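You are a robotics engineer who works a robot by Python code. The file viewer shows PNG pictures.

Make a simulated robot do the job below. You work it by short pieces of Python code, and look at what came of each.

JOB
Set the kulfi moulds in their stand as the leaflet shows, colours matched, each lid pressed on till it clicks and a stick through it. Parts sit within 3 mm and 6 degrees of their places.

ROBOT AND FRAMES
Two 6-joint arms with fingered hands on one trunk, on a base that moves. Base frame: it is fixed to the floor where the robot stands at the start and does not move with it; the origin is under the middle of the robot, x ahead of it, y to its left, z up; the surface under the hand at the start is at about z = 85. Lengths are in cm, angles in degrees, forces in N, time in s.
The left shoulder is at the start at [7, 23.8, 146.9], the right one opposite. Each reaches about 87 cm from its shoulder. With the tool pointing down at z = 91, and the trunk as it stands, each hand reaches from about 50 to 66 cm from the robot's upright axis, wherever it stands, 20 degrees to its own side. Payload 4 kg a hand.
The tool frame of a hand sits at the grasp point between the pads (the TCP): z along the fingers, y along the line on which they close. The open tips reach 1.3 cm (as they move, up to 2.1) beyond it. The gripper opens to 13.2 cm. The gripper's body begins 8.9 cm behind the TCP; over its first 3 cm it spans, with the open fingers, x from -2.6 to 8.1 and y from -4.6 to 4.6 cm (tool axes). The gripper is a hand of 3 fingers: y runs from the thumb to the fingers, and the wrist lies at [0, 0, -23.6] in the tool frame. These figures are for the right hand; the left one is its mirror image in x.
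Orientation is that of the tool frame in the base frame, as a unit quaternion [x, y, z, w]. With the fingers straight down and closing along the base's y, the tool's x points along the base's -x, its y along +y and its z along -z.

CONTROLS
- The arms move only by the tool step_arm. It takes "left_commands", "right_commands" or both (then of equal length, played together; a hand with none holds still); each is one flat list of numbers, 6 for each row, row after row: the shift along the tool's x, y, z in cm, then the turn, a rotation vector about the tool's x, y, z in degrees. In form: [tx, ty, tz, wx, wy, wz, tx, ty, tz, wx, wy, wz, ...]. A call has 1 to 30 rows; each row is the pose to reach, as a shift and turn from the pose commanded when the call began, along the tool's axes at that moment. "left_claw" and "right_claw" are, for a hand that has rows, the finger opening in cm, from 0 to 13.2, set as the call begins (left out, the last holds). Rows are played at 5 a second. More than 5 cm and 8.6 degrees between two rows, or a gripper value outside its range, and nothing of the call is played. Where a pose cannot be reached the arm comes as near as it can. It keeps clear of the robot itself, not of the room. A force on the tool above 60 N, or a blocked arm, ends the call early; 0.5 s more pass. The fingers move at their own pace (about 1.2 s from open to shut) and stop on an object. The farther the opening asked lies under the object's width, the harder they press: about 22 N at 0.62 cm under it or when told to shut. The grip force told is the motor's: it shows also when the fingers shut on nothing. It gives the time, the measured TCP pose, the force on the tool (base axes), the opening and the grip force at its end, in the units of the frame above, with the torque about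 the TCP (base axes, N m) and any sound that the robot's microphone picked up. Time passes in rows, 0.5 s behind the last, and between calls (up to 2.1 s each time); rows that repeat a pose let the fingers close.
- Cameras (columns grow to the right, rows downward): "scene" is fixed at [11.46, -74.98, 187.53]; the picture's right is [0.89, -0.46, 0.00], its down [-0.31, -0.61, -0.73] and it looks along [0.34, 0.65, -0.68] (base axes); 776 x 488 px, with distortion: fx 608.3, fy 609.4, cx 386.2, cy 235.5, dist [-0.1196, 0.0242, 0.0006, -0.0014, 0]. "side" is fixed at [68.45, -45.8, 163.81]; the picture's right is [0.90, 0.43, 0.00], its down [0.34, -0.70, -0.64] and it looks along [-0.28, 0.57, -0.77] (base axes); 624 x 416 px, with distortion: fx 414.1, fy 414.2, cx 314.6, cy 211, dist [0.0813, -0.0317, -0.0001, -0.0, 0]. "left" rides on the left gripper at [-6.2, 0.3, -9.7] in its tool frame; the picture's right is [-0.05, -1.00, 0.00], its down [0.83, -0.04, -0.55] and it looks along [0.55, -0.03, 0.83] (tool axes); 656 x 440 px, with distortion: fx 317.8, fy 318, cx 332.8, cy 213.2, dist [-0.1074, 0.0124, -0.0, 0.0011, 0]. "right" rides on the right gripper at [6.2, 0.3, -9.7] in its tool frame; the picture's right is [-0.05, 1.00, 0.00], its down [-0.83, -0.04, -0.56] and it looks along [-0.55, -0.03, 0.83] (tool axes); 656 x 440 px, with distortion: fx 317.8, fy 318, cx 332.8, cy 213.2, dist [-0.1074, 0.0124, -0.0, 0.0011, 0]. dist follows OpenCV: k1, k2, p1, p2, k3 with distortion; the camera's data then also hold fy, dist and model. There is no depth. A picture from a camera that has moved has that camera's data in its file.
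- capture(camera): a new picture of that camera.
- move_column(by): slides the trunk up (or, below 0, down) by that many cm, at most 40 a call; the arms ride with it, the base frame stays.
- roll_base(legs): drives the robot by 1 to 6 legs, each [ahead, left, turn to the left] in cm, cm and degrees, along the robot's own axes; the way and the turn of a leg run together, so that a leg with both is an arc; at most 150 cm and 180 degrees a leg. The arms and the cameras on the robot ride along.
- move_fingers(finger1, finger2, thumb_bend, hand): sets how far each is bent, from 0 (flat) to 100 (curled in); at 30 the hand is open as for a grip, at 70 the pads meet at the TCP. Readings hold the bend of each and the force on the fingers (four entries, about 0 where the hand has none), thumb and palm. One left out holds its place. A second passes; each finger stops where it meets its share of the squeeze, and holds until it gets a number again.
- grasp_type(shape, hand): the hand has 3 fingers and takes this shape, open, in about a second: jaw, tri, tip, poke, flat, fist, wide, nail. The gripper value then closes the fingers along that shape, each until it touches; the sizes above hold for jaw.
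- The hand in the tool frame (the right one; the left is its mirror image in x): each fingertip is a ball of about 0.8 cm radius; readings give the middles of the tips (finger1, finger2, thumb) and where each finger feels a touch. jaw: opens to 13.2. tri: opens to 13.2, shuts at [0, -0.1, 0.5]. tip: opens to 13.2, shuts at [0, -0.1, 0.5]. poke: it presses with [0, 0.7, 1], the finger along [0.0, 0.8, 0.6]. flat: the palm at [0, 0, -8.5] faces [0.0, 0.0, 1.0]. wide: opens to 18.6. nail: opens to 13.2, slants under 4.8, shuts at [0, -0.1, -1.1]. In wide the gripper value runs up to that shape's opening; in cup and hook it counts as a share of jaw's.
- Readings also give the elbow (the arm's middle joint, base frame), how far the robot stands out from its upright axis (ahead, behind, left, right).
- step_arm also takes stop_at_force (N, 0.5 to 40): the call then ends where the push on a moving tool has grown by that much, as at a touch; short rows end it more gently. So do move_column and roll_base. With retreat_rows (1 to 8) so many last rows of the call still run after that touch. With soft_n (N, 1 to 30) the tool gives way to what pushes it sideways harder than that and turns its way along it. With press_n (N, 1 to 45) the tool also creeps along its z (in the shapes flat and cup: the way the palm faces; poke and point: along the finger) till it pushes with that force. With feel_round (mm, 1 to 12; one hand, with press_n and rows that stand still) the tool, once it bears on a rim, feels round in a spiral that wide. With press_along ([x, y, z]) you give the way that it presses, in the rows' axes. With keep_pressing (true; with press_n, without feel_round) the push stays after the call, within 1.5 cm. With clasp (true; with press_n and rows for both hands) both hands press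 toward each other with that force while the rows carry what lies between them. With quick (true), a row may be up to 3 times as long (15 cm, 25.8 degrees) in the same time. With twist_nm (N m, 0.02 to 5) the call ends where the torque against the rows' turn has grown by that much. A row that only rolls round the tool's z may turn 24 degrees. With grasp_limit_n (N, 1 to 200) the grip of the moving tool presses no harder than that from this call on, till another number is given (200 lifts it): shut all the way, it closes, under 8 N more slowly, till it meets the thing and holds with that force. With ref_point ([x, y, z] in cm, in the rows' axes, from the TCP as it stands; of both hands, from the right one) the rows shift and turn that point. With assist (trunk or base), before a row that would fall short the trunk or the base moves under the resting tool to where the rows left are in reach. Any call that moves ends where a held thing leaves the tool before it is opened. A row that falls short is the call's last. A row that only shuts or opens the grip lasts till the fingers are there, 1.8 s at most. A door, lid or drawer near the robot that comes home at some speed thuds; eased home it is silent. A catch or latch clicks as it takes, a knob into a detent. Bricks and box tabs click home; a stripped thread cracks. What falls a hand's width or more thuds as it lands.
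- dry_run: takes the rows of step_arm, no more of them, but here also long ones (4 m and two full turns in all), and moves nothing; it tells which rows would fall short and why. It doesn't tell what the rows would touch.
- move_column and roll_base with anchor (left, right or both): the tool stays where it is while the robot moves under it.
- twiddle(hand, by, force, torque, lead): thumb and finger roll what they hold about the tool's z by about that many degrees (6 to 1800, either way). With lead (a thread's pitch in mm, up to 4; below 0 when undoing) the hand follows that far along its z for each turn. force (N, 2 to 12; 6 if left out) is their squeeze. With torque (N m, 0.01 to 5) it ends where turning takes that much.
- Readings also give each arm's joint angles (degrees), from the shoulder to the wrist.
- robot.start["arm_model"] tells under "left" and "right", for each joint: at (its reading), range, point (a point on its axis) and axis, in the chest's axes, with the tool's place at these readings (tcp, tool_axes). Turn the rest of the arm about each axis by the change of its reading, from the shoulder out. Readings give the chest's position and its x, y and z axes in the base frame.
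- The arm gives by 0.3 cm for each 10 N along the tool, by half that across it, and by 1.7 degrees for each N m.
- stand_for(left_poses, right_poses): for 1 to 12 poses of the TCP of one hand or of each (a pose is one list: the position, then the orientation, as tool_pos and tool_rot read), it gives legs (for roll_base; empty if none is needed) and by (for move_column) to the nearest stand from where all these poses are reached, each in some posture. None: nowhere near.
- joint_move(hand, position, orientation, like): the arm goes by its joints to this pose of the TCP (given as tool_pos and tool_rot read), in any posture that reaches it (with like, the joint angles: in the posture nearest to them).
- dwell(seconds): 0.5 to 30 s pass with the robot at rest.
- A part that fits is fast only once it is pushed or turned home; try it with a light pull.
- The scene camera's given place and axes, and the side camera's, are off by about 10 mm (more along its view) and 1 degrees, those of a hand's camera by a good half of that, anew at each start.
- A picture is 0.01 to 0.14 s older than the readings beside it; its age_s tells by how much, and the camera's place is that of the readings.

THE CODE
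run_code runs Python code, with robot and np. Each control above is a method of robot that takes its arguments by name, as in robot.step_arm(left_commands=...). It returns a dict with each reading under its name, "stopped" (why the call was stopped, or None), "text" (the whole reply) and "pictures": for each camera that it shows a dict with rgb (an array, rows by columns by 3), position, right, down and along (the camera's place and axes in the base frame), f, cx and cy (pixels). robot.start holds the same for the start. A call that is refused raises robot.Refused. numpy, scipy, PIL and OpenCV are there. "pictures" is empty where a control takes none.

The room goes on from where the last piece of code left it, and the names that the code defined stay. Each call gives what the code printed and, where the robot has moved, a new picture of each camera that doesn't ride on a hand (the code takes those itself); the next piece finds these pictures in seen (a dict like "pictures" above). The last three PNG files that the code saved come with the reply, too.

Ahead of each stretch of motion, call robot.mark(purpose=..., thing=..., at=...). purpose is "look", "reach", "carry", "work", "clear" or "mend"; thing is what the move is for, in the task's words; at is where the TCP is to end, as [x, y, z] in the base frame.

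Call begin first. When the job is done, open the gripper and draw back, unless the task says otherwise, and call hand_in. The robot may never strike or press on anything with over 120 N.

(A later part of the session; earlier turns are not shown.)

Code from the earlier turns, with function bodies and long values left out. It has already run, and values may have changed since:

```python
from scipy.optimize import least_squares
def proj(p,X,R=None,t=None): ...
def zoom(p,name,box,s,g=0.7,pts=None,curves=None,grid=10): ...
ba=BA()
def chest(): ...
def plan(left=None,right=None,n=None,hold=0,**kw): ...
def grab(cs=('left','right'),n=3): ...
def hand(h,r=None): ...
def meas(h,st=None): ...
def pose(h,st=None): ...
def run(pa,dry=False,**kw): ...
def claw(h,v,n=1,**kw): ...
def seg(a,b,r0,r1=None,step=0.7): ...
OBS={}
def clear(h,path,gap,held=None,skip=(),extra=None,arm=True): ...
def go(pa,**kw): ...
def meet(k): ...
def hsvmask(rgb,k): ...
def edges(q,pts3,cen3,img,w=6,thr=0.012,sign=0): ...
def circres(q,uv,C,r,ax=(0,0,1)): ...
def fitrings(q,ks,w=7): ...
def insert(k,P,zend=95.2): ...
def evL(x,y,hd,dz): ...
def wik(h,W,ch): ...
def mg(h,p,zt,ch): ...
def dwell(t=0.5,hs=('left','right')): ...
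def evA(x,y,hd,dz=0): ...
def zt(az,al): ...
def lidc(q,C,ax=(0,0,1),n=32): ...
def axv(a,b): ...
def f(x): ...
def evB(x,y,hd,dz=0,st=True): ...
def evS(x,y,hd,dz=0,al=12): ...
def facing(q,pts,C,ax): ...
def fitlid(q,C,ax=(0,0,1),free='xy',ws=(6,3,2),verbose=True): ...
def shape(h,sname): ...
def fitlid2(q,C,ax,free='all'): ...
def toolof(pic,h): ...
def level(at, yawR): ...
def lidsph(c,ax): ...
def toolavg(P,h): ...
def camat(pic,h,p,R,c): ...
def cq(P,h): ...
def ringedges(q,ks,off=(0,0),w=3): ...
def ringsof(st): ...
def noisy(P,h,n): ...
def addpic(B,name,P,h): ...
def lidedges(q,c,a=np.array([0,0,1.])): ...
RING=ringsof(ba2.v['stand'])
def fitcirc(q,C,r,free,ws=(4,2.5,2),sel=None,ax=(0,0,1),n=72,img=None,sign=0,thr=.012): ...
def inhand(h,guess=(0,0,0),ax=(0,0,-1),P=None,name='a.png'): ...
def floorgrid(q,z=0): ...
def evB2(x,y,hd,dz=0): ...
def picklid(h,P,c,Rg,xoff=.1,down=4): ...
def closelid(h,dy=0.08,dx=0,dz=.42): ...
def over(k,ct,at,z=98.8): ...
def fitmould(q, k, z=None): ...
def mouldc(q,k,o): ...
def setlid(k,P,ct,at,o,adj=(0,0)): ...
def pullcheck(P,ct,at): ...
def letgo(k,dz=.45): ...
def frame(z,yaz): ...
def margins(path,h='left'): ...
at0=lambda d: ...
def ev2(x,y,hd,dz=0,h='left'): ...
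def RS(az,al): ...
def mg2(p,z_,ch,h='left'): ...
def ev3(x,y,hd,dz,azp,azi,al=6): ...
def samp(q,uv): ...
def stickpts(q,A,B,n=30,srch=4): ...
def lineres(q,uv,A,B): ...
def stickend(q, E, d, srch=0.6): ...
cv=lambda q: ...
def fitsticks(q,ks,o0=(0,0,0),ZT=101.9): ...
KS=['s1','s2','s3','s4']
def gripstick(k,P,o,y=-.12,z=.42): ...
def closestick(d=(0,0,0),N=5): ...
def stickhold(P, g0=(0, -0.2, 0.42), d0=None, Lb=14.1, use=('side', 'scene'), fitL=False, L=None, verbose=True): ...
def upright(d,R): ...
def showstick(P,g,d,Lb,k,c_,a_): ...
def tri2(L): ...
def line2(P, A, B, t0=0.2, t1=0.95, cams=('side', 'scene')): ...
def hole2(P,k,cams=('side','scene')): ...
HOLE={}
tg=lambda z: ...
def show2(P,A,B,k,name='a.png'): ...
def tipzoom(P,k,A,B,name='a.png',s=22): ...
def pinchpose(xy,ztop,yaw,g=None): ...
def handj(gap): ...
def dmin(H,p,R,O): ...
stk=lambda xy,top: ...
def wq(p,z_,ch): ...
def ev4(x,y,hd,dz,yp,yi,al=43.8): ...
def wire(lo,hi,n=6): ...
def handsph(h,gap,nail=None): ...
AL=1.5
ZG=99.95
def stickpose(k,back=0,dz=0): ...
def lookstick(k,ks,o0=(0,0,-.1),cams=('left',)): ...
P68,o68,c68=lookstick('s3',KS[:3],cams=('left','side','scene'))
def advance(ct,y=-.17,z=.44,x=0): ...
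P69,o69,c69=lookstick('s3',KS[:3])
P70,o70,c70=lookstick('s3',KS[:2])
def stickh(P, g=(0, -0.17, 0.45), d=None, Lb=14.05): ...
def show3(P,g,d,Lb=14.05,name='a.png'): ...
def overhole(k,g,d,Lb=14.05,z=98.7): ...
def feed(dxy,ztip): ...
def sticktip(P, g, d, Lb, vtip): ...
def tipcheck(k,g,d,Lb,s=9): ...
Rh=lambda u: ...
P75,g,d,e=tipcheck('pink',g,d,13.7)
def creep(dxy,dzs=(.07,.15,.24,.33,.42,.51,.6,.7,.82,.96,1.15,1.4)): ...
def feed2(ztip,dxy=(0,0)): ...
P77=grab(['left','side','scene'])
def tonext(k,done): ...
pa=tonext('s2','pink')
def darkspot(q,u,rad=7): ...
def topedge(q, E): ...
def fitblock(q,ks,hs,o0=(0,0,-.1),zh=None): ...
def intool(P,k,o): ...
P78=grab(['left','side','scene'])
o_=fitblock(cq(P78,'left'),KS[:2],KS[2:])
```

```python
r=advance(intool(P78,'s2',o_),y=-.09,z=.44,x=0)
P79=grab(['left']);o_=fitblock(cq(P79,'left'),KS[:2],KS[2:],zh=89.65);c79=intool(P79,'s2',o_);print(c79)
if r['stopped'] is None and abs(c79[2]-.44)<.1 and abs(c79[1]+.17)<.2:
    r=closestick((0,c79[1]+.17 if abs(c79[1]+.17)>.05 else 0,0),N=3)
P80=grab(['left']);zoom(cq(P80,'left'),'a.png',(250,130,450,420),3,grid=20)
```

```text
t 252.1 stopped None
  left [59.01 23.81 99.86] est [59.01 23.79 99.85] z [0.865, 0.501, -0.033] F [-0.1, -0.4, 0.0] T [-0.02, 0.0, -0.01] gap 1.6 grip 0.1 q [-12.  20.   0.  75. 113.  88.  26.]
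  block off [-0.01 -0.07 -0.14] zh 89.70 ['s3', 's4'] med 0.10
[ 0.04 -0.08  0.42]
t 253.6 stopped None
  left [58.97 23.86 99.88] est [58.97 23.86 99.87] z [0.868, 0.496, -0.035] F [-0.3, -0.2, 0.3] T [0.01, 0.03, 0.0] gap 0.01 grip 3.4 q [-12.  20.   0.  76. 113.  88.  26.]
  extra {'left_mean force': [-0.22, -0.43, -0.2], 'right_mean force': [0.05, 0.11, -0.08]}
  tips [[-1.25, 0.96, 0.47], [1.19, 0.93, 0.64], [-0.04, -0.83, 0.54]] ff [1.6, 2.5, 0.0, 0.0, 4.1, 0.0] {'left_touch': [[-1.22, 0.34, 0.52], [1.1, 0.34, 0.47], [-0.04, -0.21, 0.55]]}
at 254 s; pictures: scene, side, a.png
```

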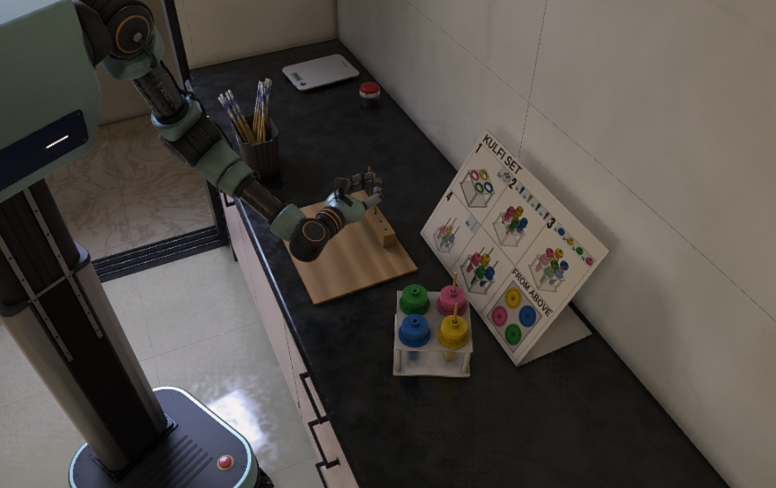

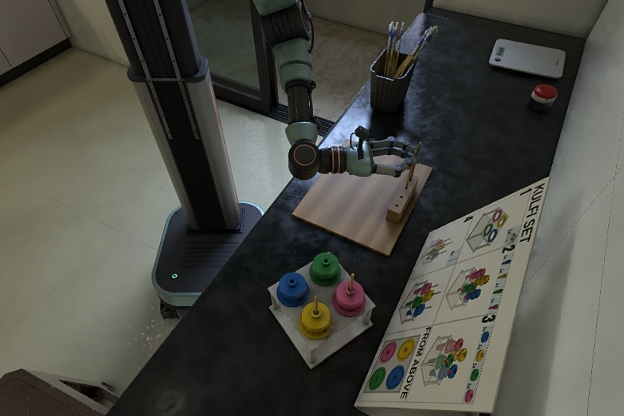

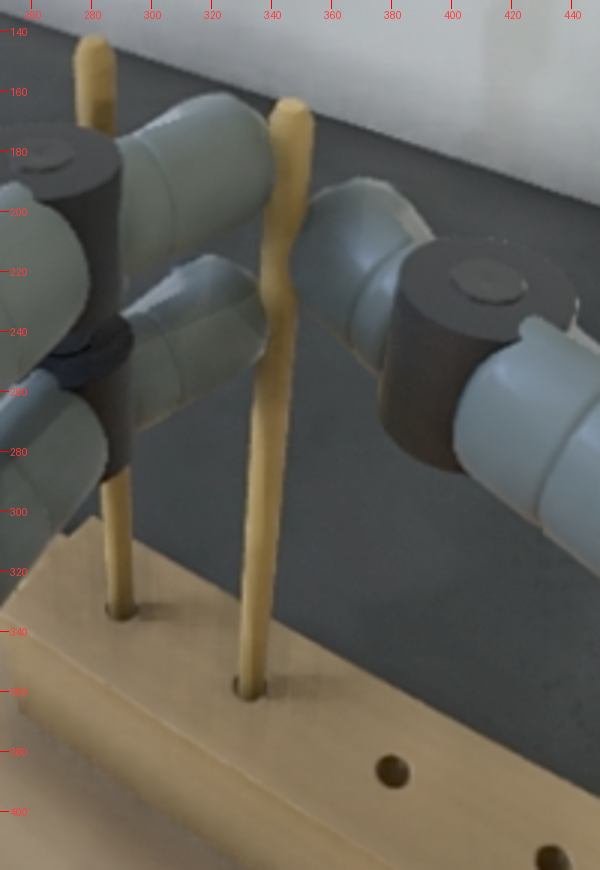

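```python
p,R=pose('left')
robot.mark(purpose='carry',thing='stick',at=[*HOLE['blue'][:2],112.4])
r=go(plan(left=[(p+[0,0,5.3],R)],vs=.9,ramp=1),stop_at_force=3);hand('left')
P81=grab(['left','side','scene']);g,d=stickh(P81,(0,0,.45))
show3(P81,g,d)
```

```text
t 256.2 stopped None
  left [ 58.74  23.87 105.04] est [ 58.8   23.87 105.07] z [0.866, 0.5, -0.033] F [-0.1, 0.3, 0.3] T [-0.01, -0.02, 0.0] gap 0.01 grip 3.1 q [-17.  25.   0.  89. 118.  93.  18.]
  tips [[-1.25, 0.96, 0.47], [1.19, 0.93, 0.64], [-0.04, -0.83, 0.54]] ff [1.9, 2.3, 0.1, 0.0, 4.0, 0.1] {'left_touch': [[-1.21, 0.27, 0.5], [1.13, 0.35, 0.52], [0.0, -0.2, 0.56]]}
  stick g [0.   0.   0.45] d [1.0, -0.0, 0.026] n 5 med 1.95 tip px [327.3 399.8] t 15.53 (2.6) top px [346.  167.4] t 1.75
at 256 s; pictures: scene, side, a.png
```

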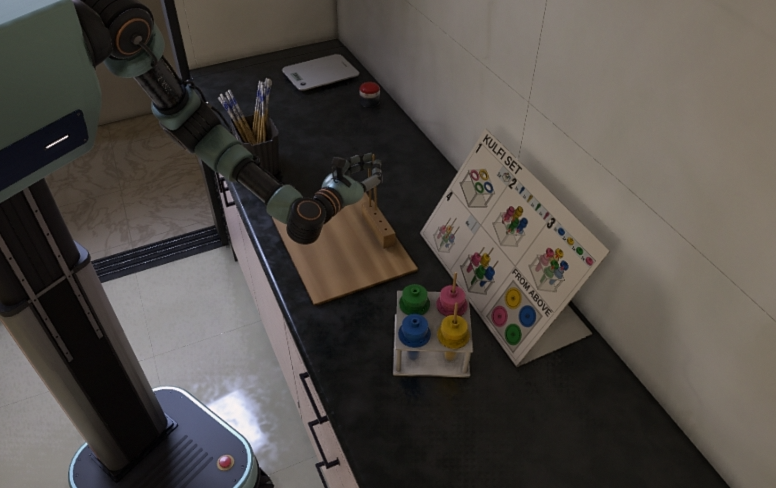

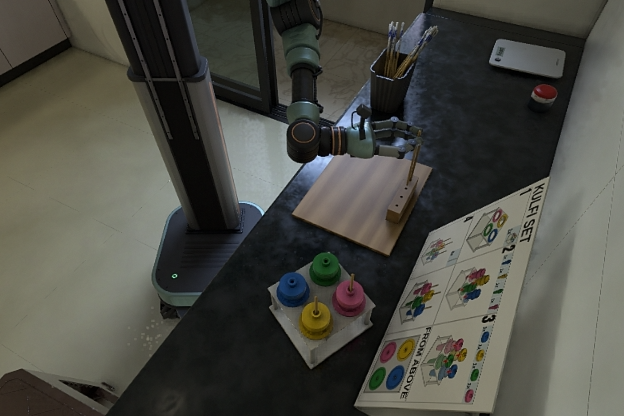

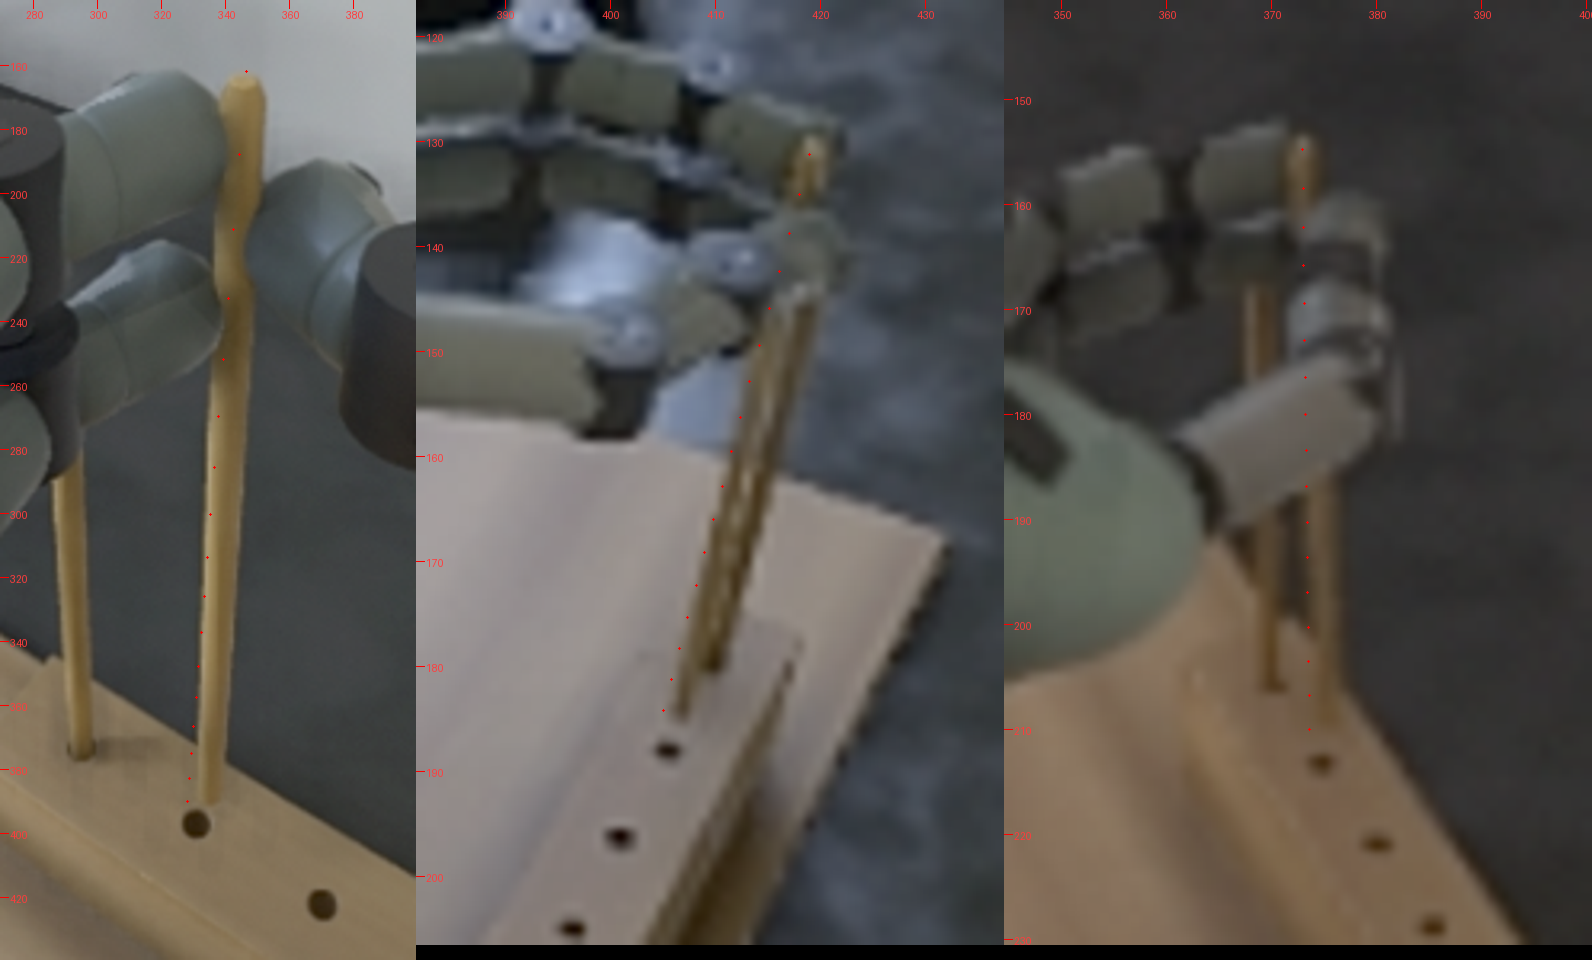

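```python
g,d=stickh(P81,(0,-.01,.45),np.array([1,-.035,.03]))
OBS.pop('s2',None)
print([(az,[np.round(wq([*RING['blue'],z],zt(az,AL),chest()),0).tolist() for z in(100.7,113)]) for az in(-36,-30,-24)])
print([(az,[np.round(wq([*RING['green'],z],zt(az,AL),chest()),0).tolist() for z in(100.7,113)]) for az in(-30,-20,-10)])
Ri=RS(-30,AL);p,R=pose('left')
W=[(p+[-1.2,-4.5,2.4],RS(24,AL)),(np.array([51.5,0,113.0]),RS(-10,AL)),overhole('blue',g,d,z=98.5)]
pa=plan(left=W,vs=2.6,ws=5.5);print(len(pa['left']));margins(pa['left']);clear('left',pa['left'],.3,held=seg(g,g+d*14.05,.28));run(pa,dry=True)
```

```text
stick g [ 0.   -0.03  0.45] d [0.999, -0.029, 0.03] n 36 med 0.07 tip px [334.4 400.3] t 15.74 (1.8) top px [345.6 167.2] t 1.76
[(-36, [[9.0, 61.0, 32.0, 2.0], [7.0, 102.0, 29.0, 3.0]]), (-30, [[10.0, 64.0, 38.0, -1.0], [9.0, 97.0, 34.0, -1.0]]), (-24, [[7.0, 67.0, 44.0, -3.0], [6.0, 91.0, 40.0, -4.0]])]
[(-30, [[11.0, 71.0, 36.0, 8.0], [11.0, 106.0, 37.0, 12.0]]), (-20, [[13.0, 75.0, 46.0, 3.0], [13.0, 100.0, 45.0, 5.0]]), (-10, [[10.0, 77.0, 56.0, -0.0], [10.0, 94.0, 54.0, -1.0]])]
18
  margins [15, 15, 15, 14, 14, 13, 12, 12, 11, 11, 11, 11, 12, 11, 10, 10, 9, 9]
  clear left zmin 90.9 {'s1': (np.float64(2.3), 0, [1.0, 1.0, 1.0]), 'block': (np.float64(0.5), 0, [14.0, -0.0, 1.0]), 'pblue': (np.float64(2.1), 16, [14.0, -0.0, 1.0]), 'pgreen': (np.float64(2.4), 14, [14.0, -0.0, 1.0]), 'lblue': (np.float64(0.6), 17, [14.0, -0.0, 1.0]), 'lgreen': (np.float64(2.0), 14, [14.0, -0.0, 1.0])}
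  left n 18 maxerr 0.00 bad [] qmin [-16.  -1.   0.  89.  96.  34.  -9.] qmax [ -5.  24.   0. 107. 116.  92.  17.]
['every row is in reach']
at 256 s; pictures: scene, side
```

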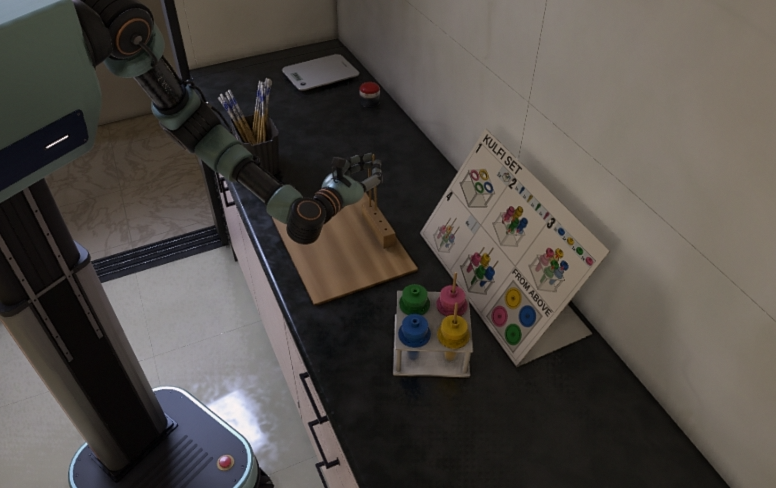

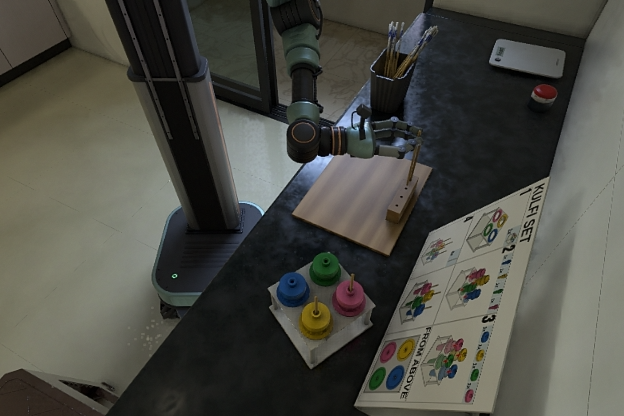

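```python
r=go(pa);hand('left')
P82,g,d,e=tipcheck('blue',g,d,14.05)
```

```text
t 260.4 stopped None
  left [ 48.5  -13.89 112.55] est [ 48.5  -13.8  112.55] z [0.867, -0.498, -0.026] F [-0.3, 0.2, -0.1] T [0.01, -0.01, 0.01] gap 0.01 grip 2.2 q [-5. -1.  0. 98. 95. 34. -9.]
  tips [[-1.25, 0.96, 0.47], [1.19, 0.93, 0.64], [-0.04, -0.83, 0.54]] ff [1.8, 2.1, 0.1, 0.0, 3.9, 0.1] {'left_touch': [[-1.2, 0.28, 0.48], [1.13, 0.31, 0.45], [0.02, -0.22, 0.49]]}
  stick g [ 0.   -0.02  0.45] d [0.999, -0.035, 0.03] n 32 med 0.15 tip px [335.5 399.9] t 15.67 (3.2) top px [344.8 163.1] t 1.91
  lid [ 48.59 -13.7   95.38] [0.005, -0.007, 1.0] n 89 med 0.11
  line2 A [ 49.   -14.13 114.46] B [ 49.09 -14.32  98.46] dir [0.006, -0.012, -1.0] {'side': 40, 'scene': 40} med 0.04 ends {'side': [0.44, 3.69], 'scene': [-0.13, 1.01]}
  hand cam: tip-hole [ 0.27 -0.42  0.9 ] dir [0.002, -0.005, -1.0]  fixed cams: line-hole [ 0.26 -0.5 ]
at 260 s; pictures: scene, side, a.png
```

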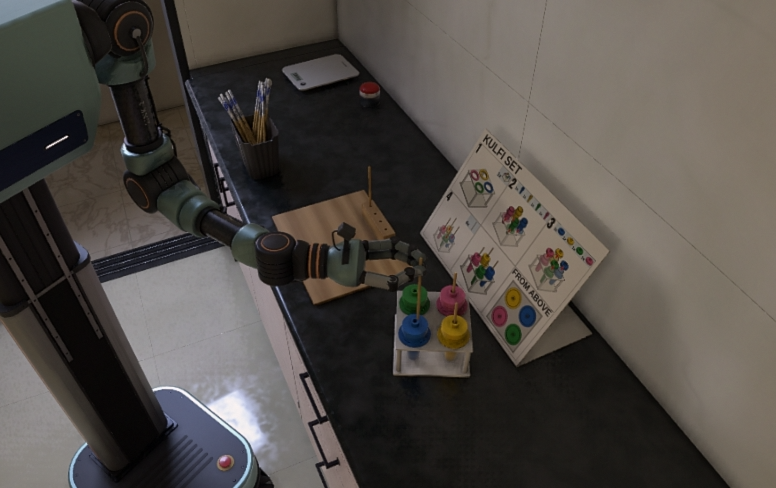

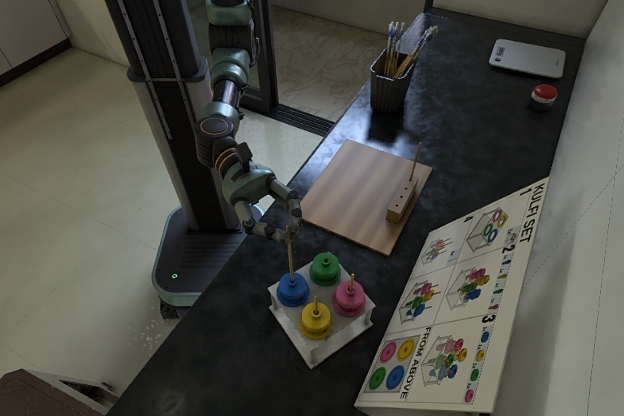

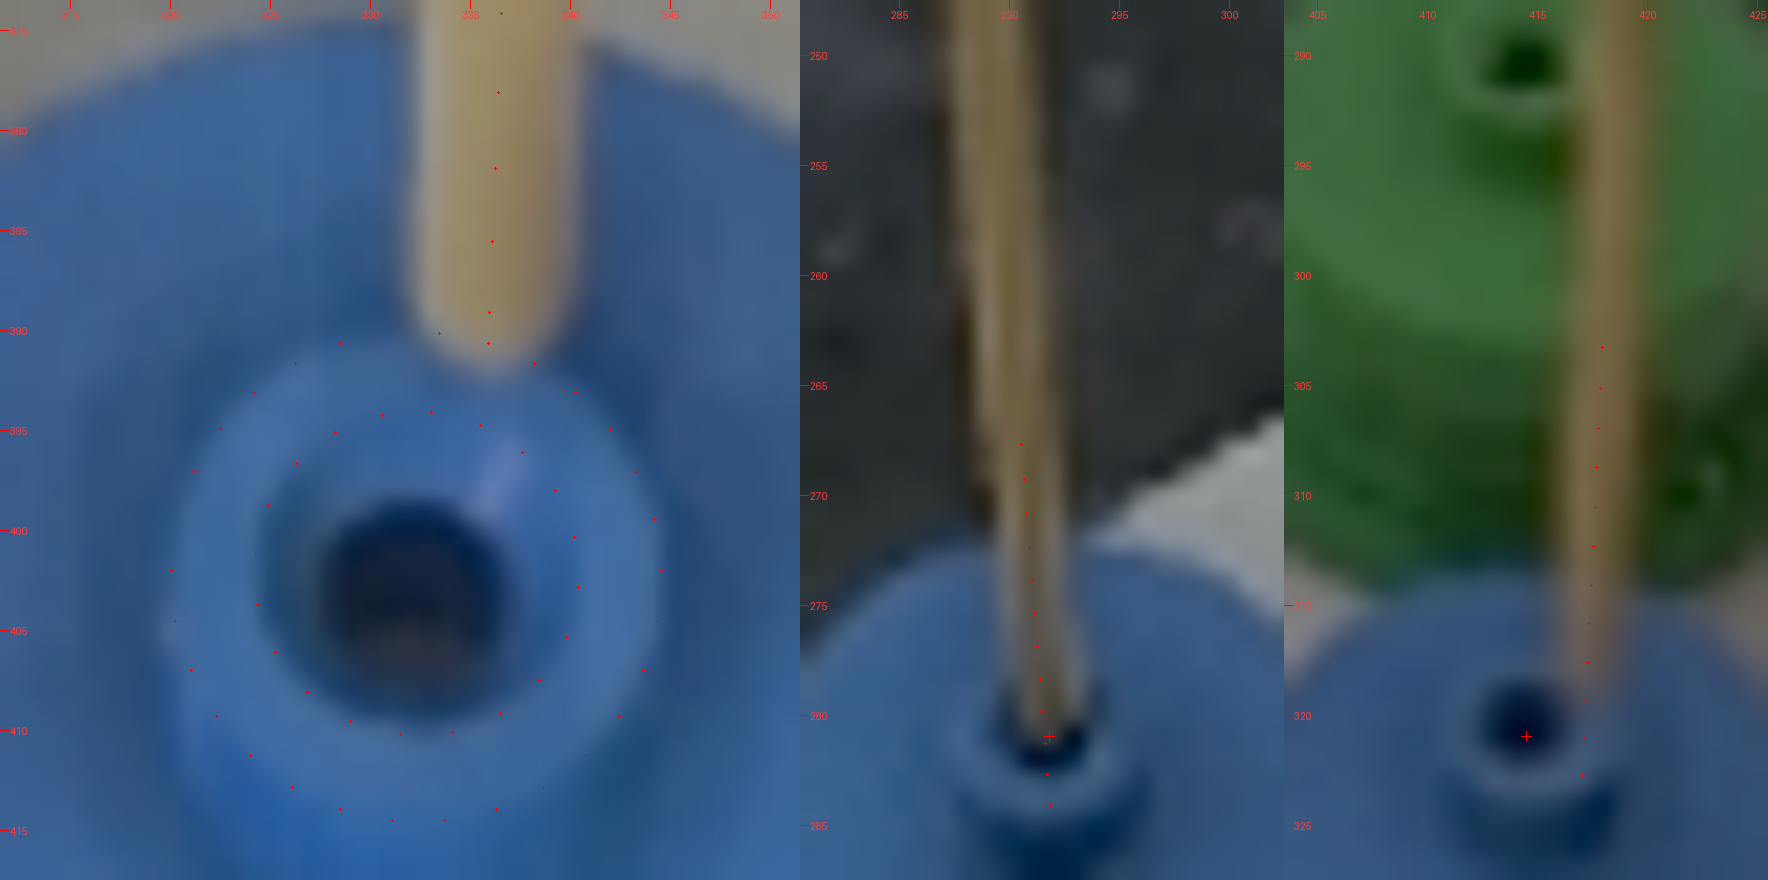

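```python
def ease(dxy,dz):
    p,R=pose('left');us=(.3,.65,.9,1,1,1,1);ws=(.1,.25,.42,.6,.76,.9,1)
    r=go({'left':[(p+[dxy[0]*u,dxy[1]*u,-dz*w],R) for u,w in zip(us,ws)]},stop_at_force=2.0);hand('left');return r
r=ease((-.265,.46),.63)
P83,g,d,e=tipcheck('blue',g,d,14.05)
```

```text
t 262.1 stopped None
  left [ 48.37 -13.21 111.91] est [ 48.34 -13.24 111.91] z [0.867, -0.498, -0.026] F [0.2, -0.4, -0.3] T [-0.02, 0.03, -0.01] gap 0.01 grip 3.6 q [-6. -1.  0. 98. 94. 34. -7.]
  tips [[-1.25, 0.96, 0.47], [1.19, 0.93, 0.64], [-0.04, -0.83, 0.54]] ff [1.9, 2.1, 0.0, 0.1, 3.9, 0.0] {'left_touch': [[-1.21, 0.25, 0.54], [1.08, 0.28, 0.5], [0.06, -0.26, 0.51]]}
  stick g [ 0.   -0.04  0.45] d [0.999, -0.033, 0.03] n 33 med 0.14 tip px [335.8 392.1] t 14.48 (3.6) top px [345.8 163.4] t 1.90
  lid [ 48.76 -13.65  95.23] [0.001, -0.008, 1.0] n 107 med 0.13
  line2 A [ 48.78 -13.61 113.83] B [ 48.94 -13.66  97.83] dir [0.01, -0.003, -1.0] {'side': 40, 'scene': 40} med 0.08 ends {'side': [0.85, 3.32], 'scene': [0.73, 3.78]}
  hand cam: tip-hole [0.07 0.21 0.42] dir [0.003, -0.003, -1.0]  fixed cams: line-hole [0.11 0.17]
at 262 s; pictures: scene, side, a.png
```

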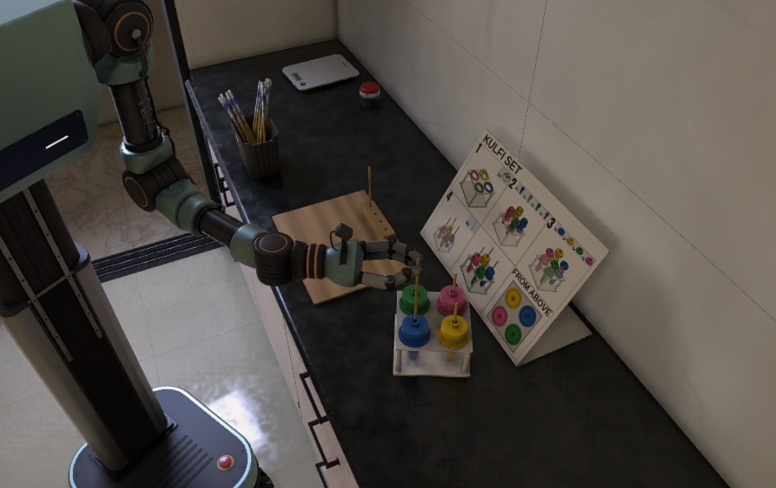

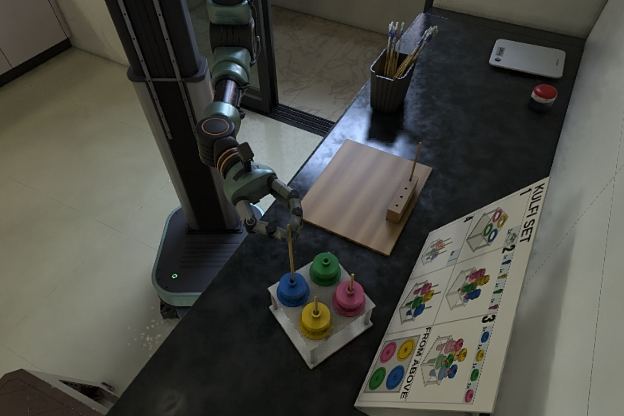

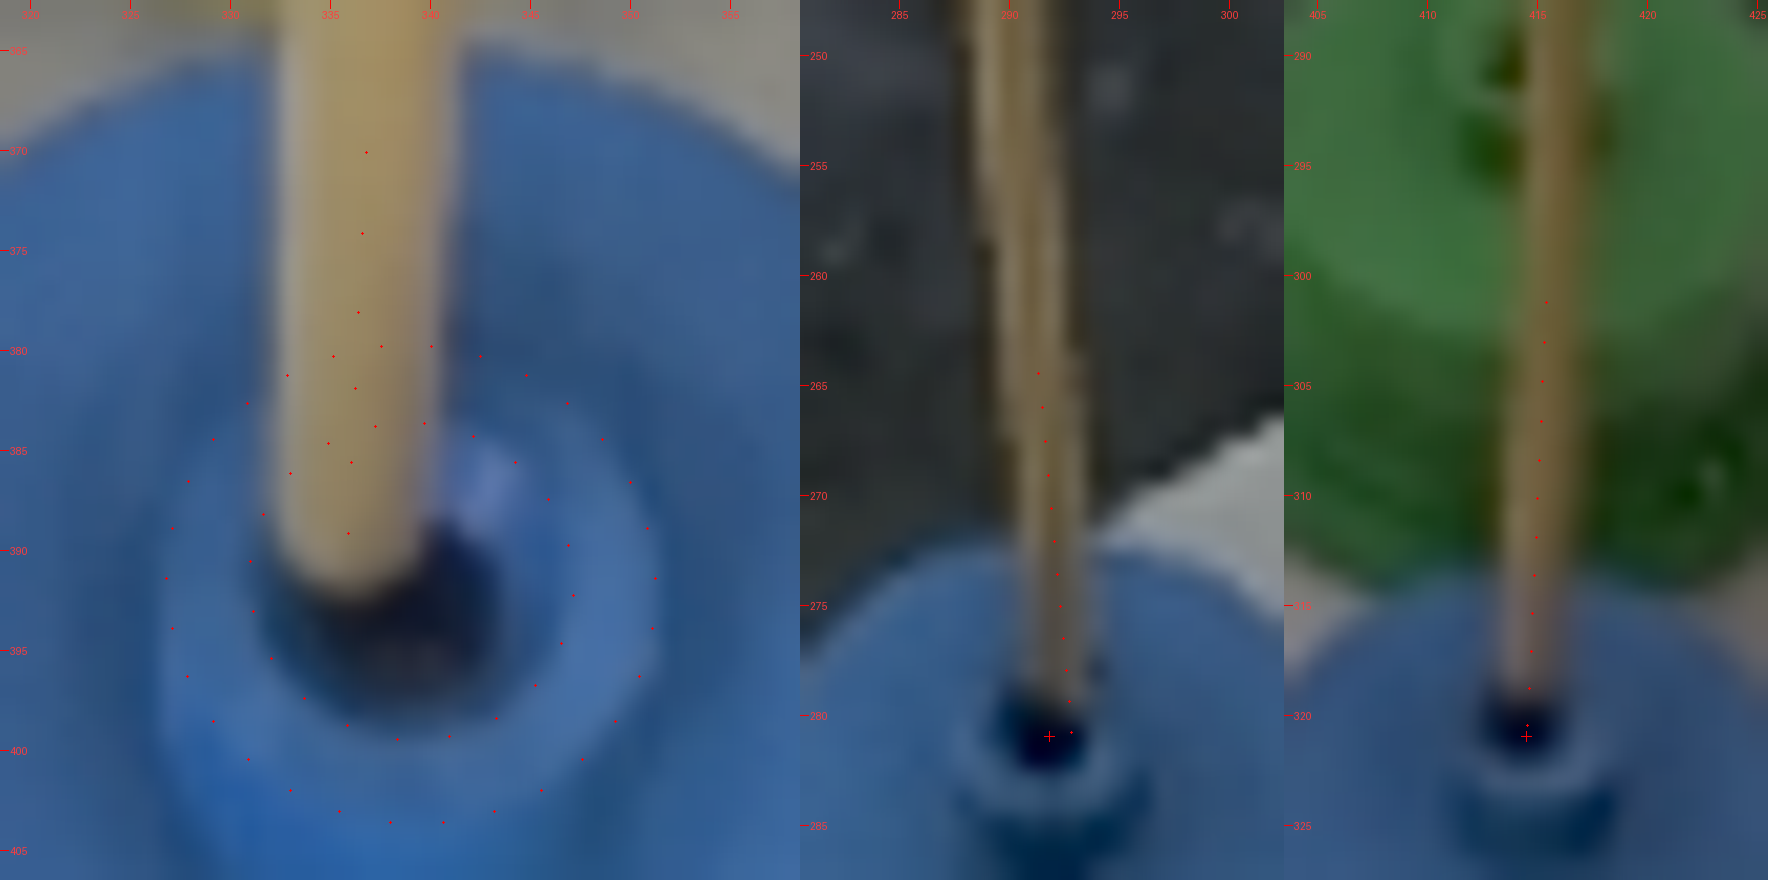

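```python
p,R=pose('left')
r=go({'left':[(p+[-.09*u,-.19*u,-.27*w],R) for u,w in((.5,.25),(.9,.5),(1,.75),(1,1))]},stop_at_force=2.0)
P84,g,d,e=tipcheck('blue',g,d,14.05)
```

```text
t 263.4 stopped None
  left [ 48.23 -13.46 111.63] est [ 48.23 -13.45 111.63] z [0.867, -0.497, -0.025] F [0.0, -0.2, -0.1] T [0.01, 0.0, 0.01] gap 0.01 grip 2.6 q [-6. -2.  0. 97. 93. 34. -6.]
  stick g [ 0.   -0.04  0.45] d [0.999, -0.033, 0.03] n 34 med 0.13 tip px [335.8 391.7] t 14.42 (2.9) top px [345.6 163.1] t 1.91
  lid [ 48.66 -13.7   95.26] [0.006, -0.013, 1.0] n 113 med 0.16
  line2 A [ 48.6  -13.55 113.59] B [ 48.77 -13.92  97.59] dir [0.011, -0.023, -1.0] {'side': 40, 'scene': 40} med 0.06 ends {'side': [0.44, 3.79], 'scene': [0.21, 2.1]}
  hand cam: tip-hole [-0.1   0.07  0.16] dir [0.002, -0.004, -1.0]  fixed cams: line-hole [-0.06 -0.09]
at 263 s; pictures: scene, side, a.png
```

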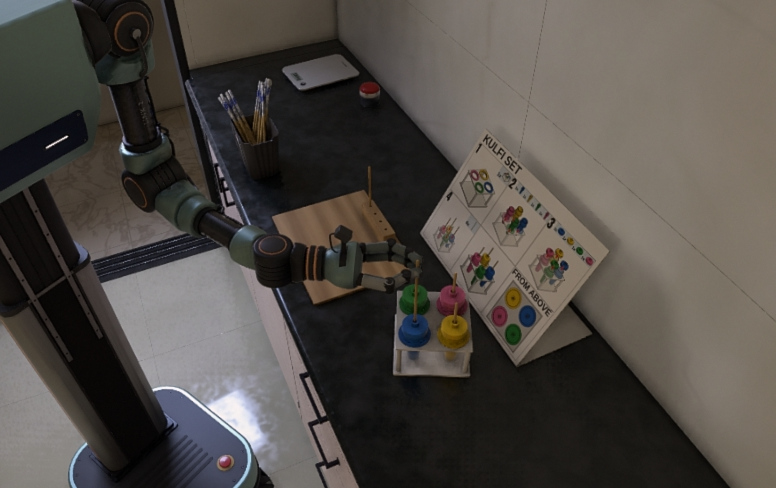

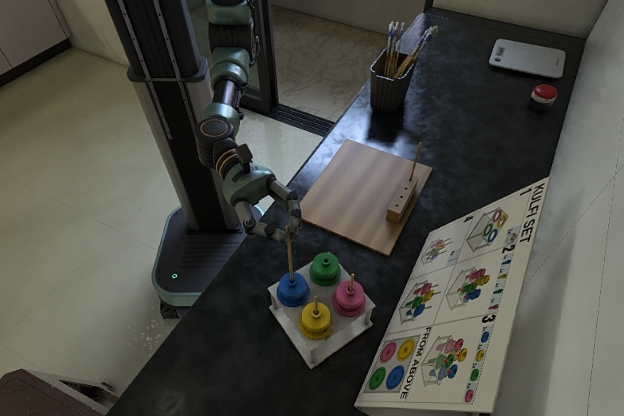

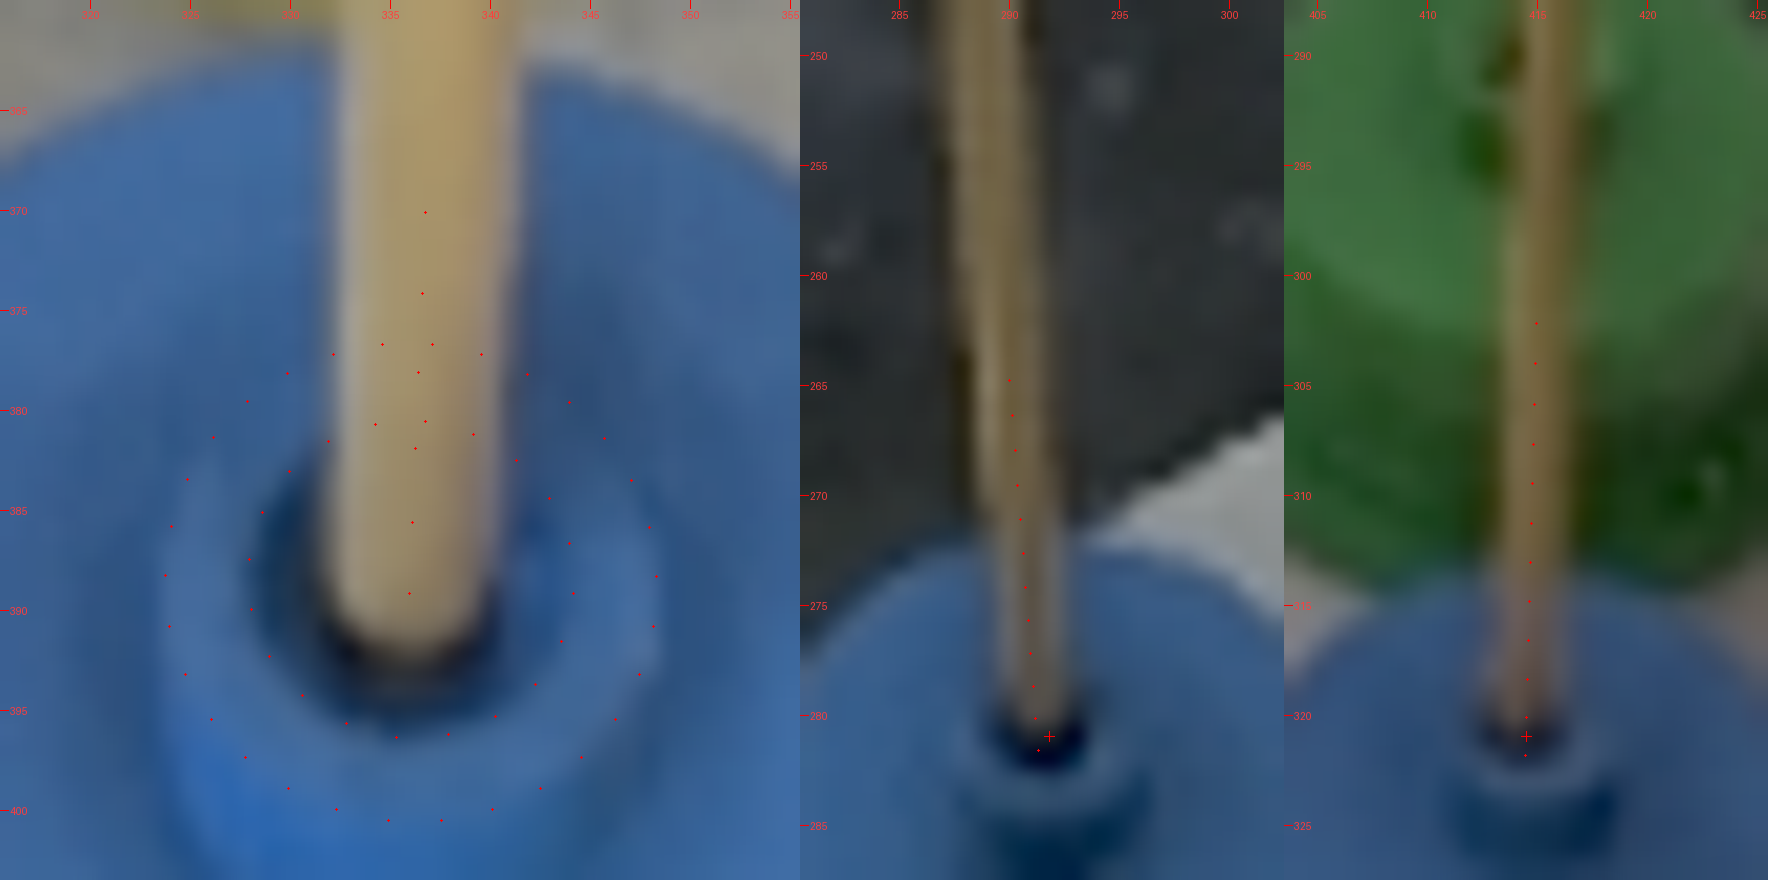

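```python
r=creep((.05,0),dzs=(.08,.17,.27,.37,.48,.6,.75,.95,1.25))
P85=grab(['left','side','scene'])
if r['stopped'] is None:
    gg,dd_=stickh(P85,g,d,12.5)
    if abs(dd_[1]-d[1])<.02:r=feed2(96.35)
P86=grab(['left','side','scene']);show3(P86,g,d)
```

```text
t 265.6 stopped None
  left [ 48.36 -13.43 110.32] est [ 48.34 -13.44 110.34] z [0.867, -0.498, -0.026] F [0.4, 0.4, -0.7] T [0.03, 0.04, 0.0] gap 0.01 grip 3.0 q [-6. -1.  0. 95. 90. 34. -2.]
  tips [[-1.25, 0.96, 0.47], [1.19, 0.93, 0.64], [-0.04, -0.83, 0.54]] ff [1.8, 2.2, 0.0, 0.1, 4.0, 0.0] {'left_touch': [[-1.27, 0.24, 0.5], [1.13, 0.3, 0.48], [-0.11, -0.26, 0.5]]}
  stick g [ 0.   -0.04  0.45] d [0.999, -0.034, 0.03] n 35 med 0.21 tip px [336.1 390.1] t 14.19 (2.3) top px [347.8 109.2] t 3.72
  clear left zmin 95.0 {'pblue': (np.float64(1.9), 25, [1.0, 1.0, -0.0]), 'lblue': (np.float64(0.8), 25, [1.0, 1.0, 1.0])}
t 271.2 stopped stopped in row 25 (left hand): the force on the tool changed by as much as was asked; the commanded pose now lies on the row's line, as far along as the tool got
  left [ 48.36 -13.37 100.74] est [ 48.36 -13.37 100.74] z [0.867, -0.498, -0.026] F [-0.1, 0.0, 0.5] T [0.0, 0.01, 0.02] gap 0.01 grip 3.1 q [-1. -1.  0. 72. 65. 38. 29.]
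  extra {'stopped in row 25 (left hand)': "the force on the tool changed by as much as was asked; the commanded pose now lies on the row's line, as far along as the tool got"}
  tips [[-1.25, 0.96, 0.47], [1.19, 0.93, 0.64], [-0.04, -0.83, 0.54]] ff [1.8, 2.0, 0.1, 0.0, 3.5, 0.1] {'left_touch': [[-1.1, 0.31, 0.46], [1.08, 0.26, 0.47], [0.06, -0.28, 0.53]]}
  tip z 86.75
at 271 s; pictures: scene, side, a.png
```

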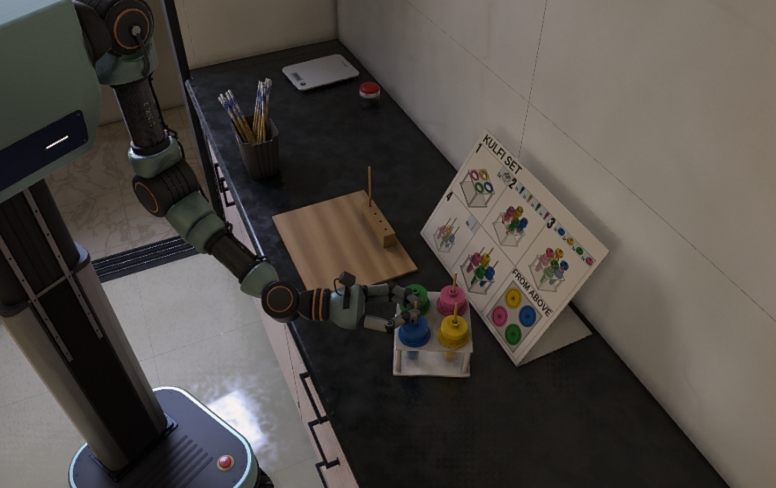

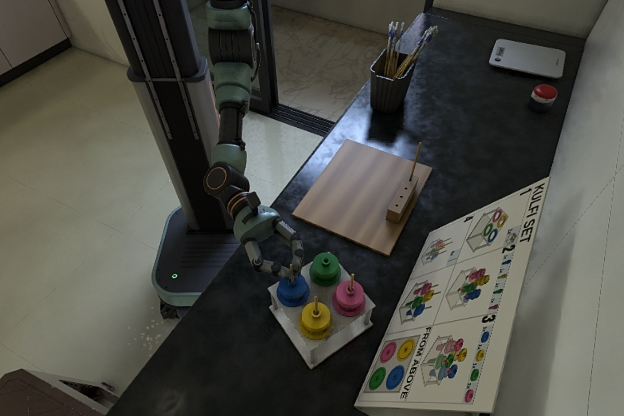

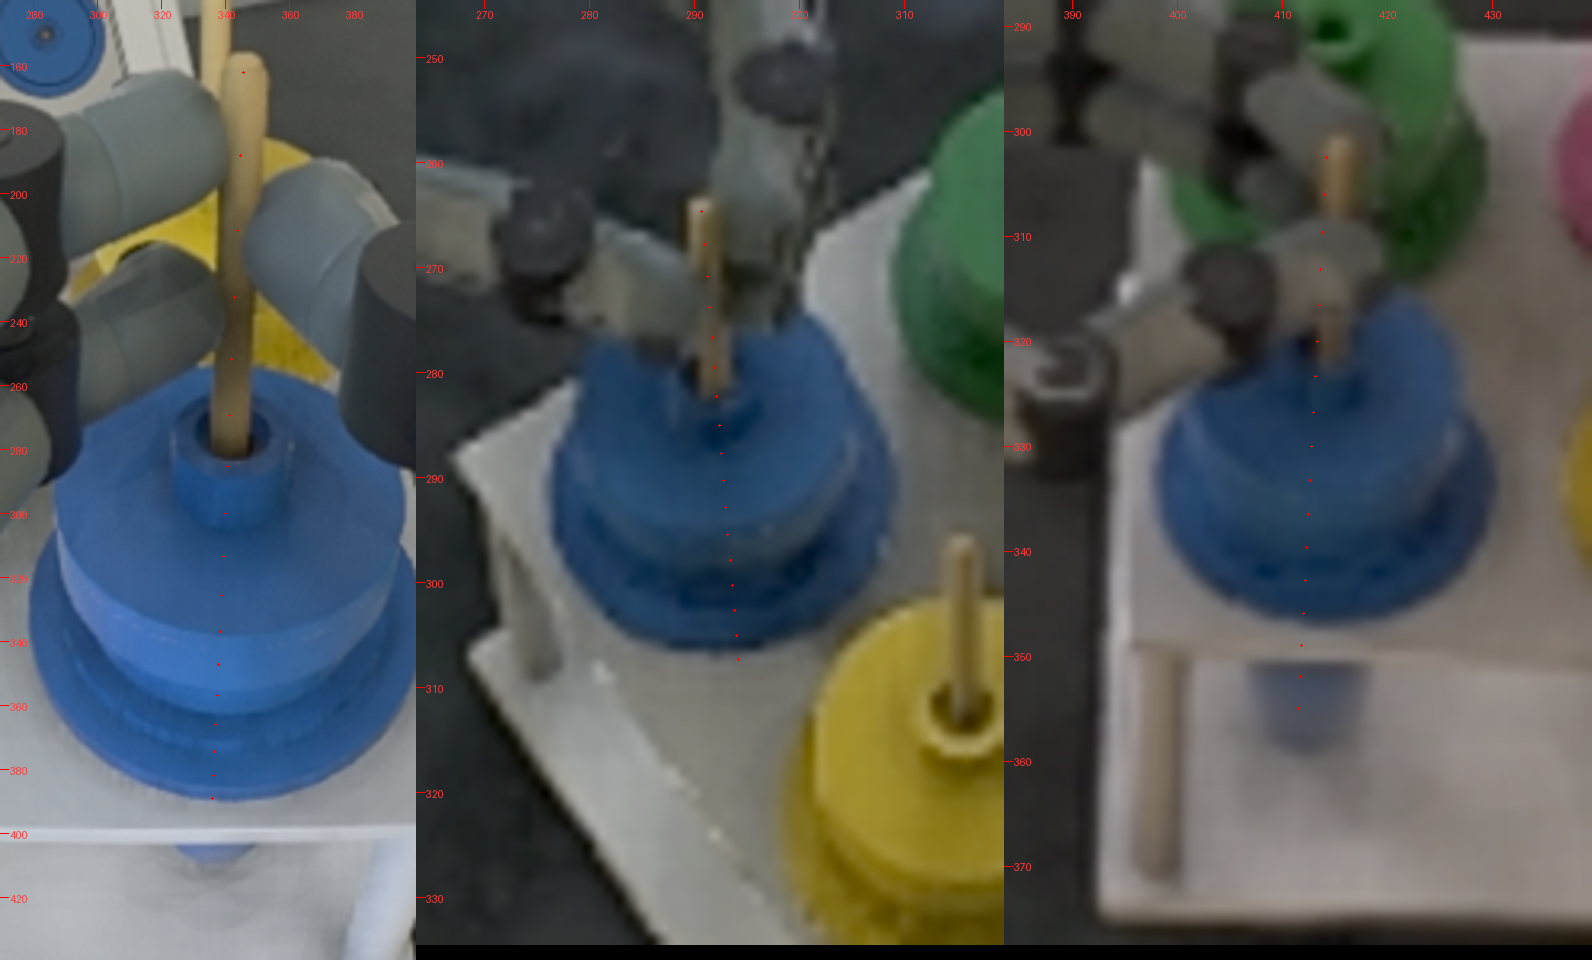

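```python
pa=tonext('s1','blue')
```

```text
t 272.4 stopped None
  left [ 48.29 -13.24 100.69] est [ 48.31 -13.27 100.7 ] z [0.867, -0.498, -0.026] F [0.3, 0.0, 0.2] T [0.01, 0.0, 0.0] gap 1.8 grip 0.0 q [-1. -1.  0. 72. 65. 38. 29.]
  extra {'left_mean force': [0.0, 0.13, -0.14], 'right_mean force': [-0.05, 0.05, 0.17]}
  tips [[-1.12, 1.71, 0.57], [1.18, 1.59, 0.44], [0.02, -1.74, 0.38]] ff [0.0, 0.0, 0.0, 0.0, 0.0, 0.1] {}
19
  margins [9, 8, 8, 8, 8, 8, 8, 9, 10, 11, 13, 15, 15, 15, 15, 14, 14, 14, 15]
  clear left zmin 94.8 {'s1': (np.float64(1.6), 18, [0.0, -2.0, 1.0]), 'pblue': (np.float64(2.6), 0, [1.0, 2.0, 1.0]), 'lblue': (np.float64(1.8), 0, [1.0, 2.0, 1.0]), 'stblue': (np.float64(0.3), 0, [0.0, -2.0, 1.0])}
  left n 19 maxerr 0.00 bad [] qmin [-17.  -3.   0.  73.  66.  37.  13.] qmax [ -2.  20.   0.  92. 113.  92.  27.]
['every row is in reach']
at 272 s; pictures: scene, side
```

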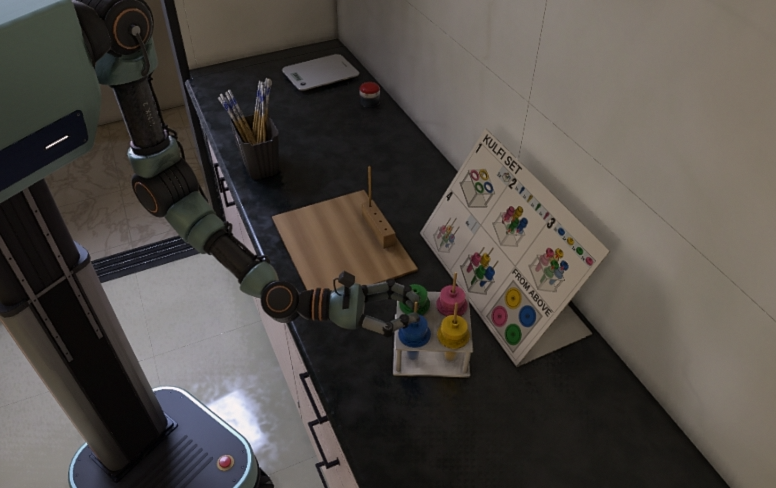

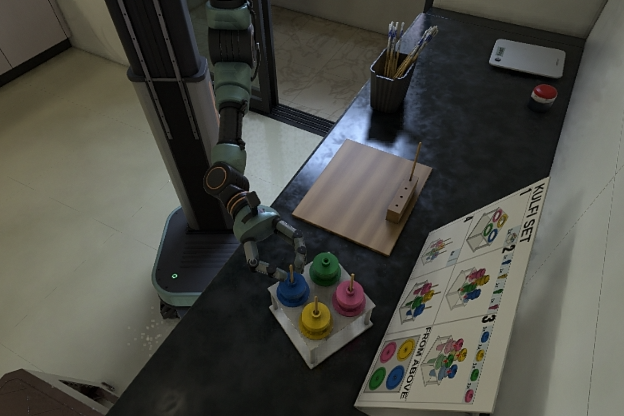

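```python
robot.mark(purpose='reach',thing='stick',at=stickpose('s1')[0].tolist())
r=go(pa)
P87=grab(['left','side','scene']);o_=fitblock(cq(P87,'left'),KS[:1],KS[1:],zh=89.65);print(intool(P87,'s1',o_))
zoom(cq(P87,'left'),'a.png',(200,100,520,440),2.6,curves=[proj(cq(P87,'left'),np.array([[*ba.v[j][:2],z] for z in np.linspace(89.65,101.9,13)])+o_) for j in KS],grid=20)
```

```text
t 277.1 stopped None
  left [ 57.13  25.52 100.05] est [ 57.11  25.57 100.03] z [0.866, 0.5, -0.022] F [0.8, -0.8, 0.5] T [0.0, 0.01, 0.0] gap 1.8 grip 0.1 q [-16.  20.   0.  80. 112.  89.  26.]
  block off [ 0.01 -0.08 -0.11] zh 89.70 ['s2', 's3', 's4'] med 0.05
[ 0.25 -0.07  2.87]
at 277 s; pictures: scene, side, a.png
```

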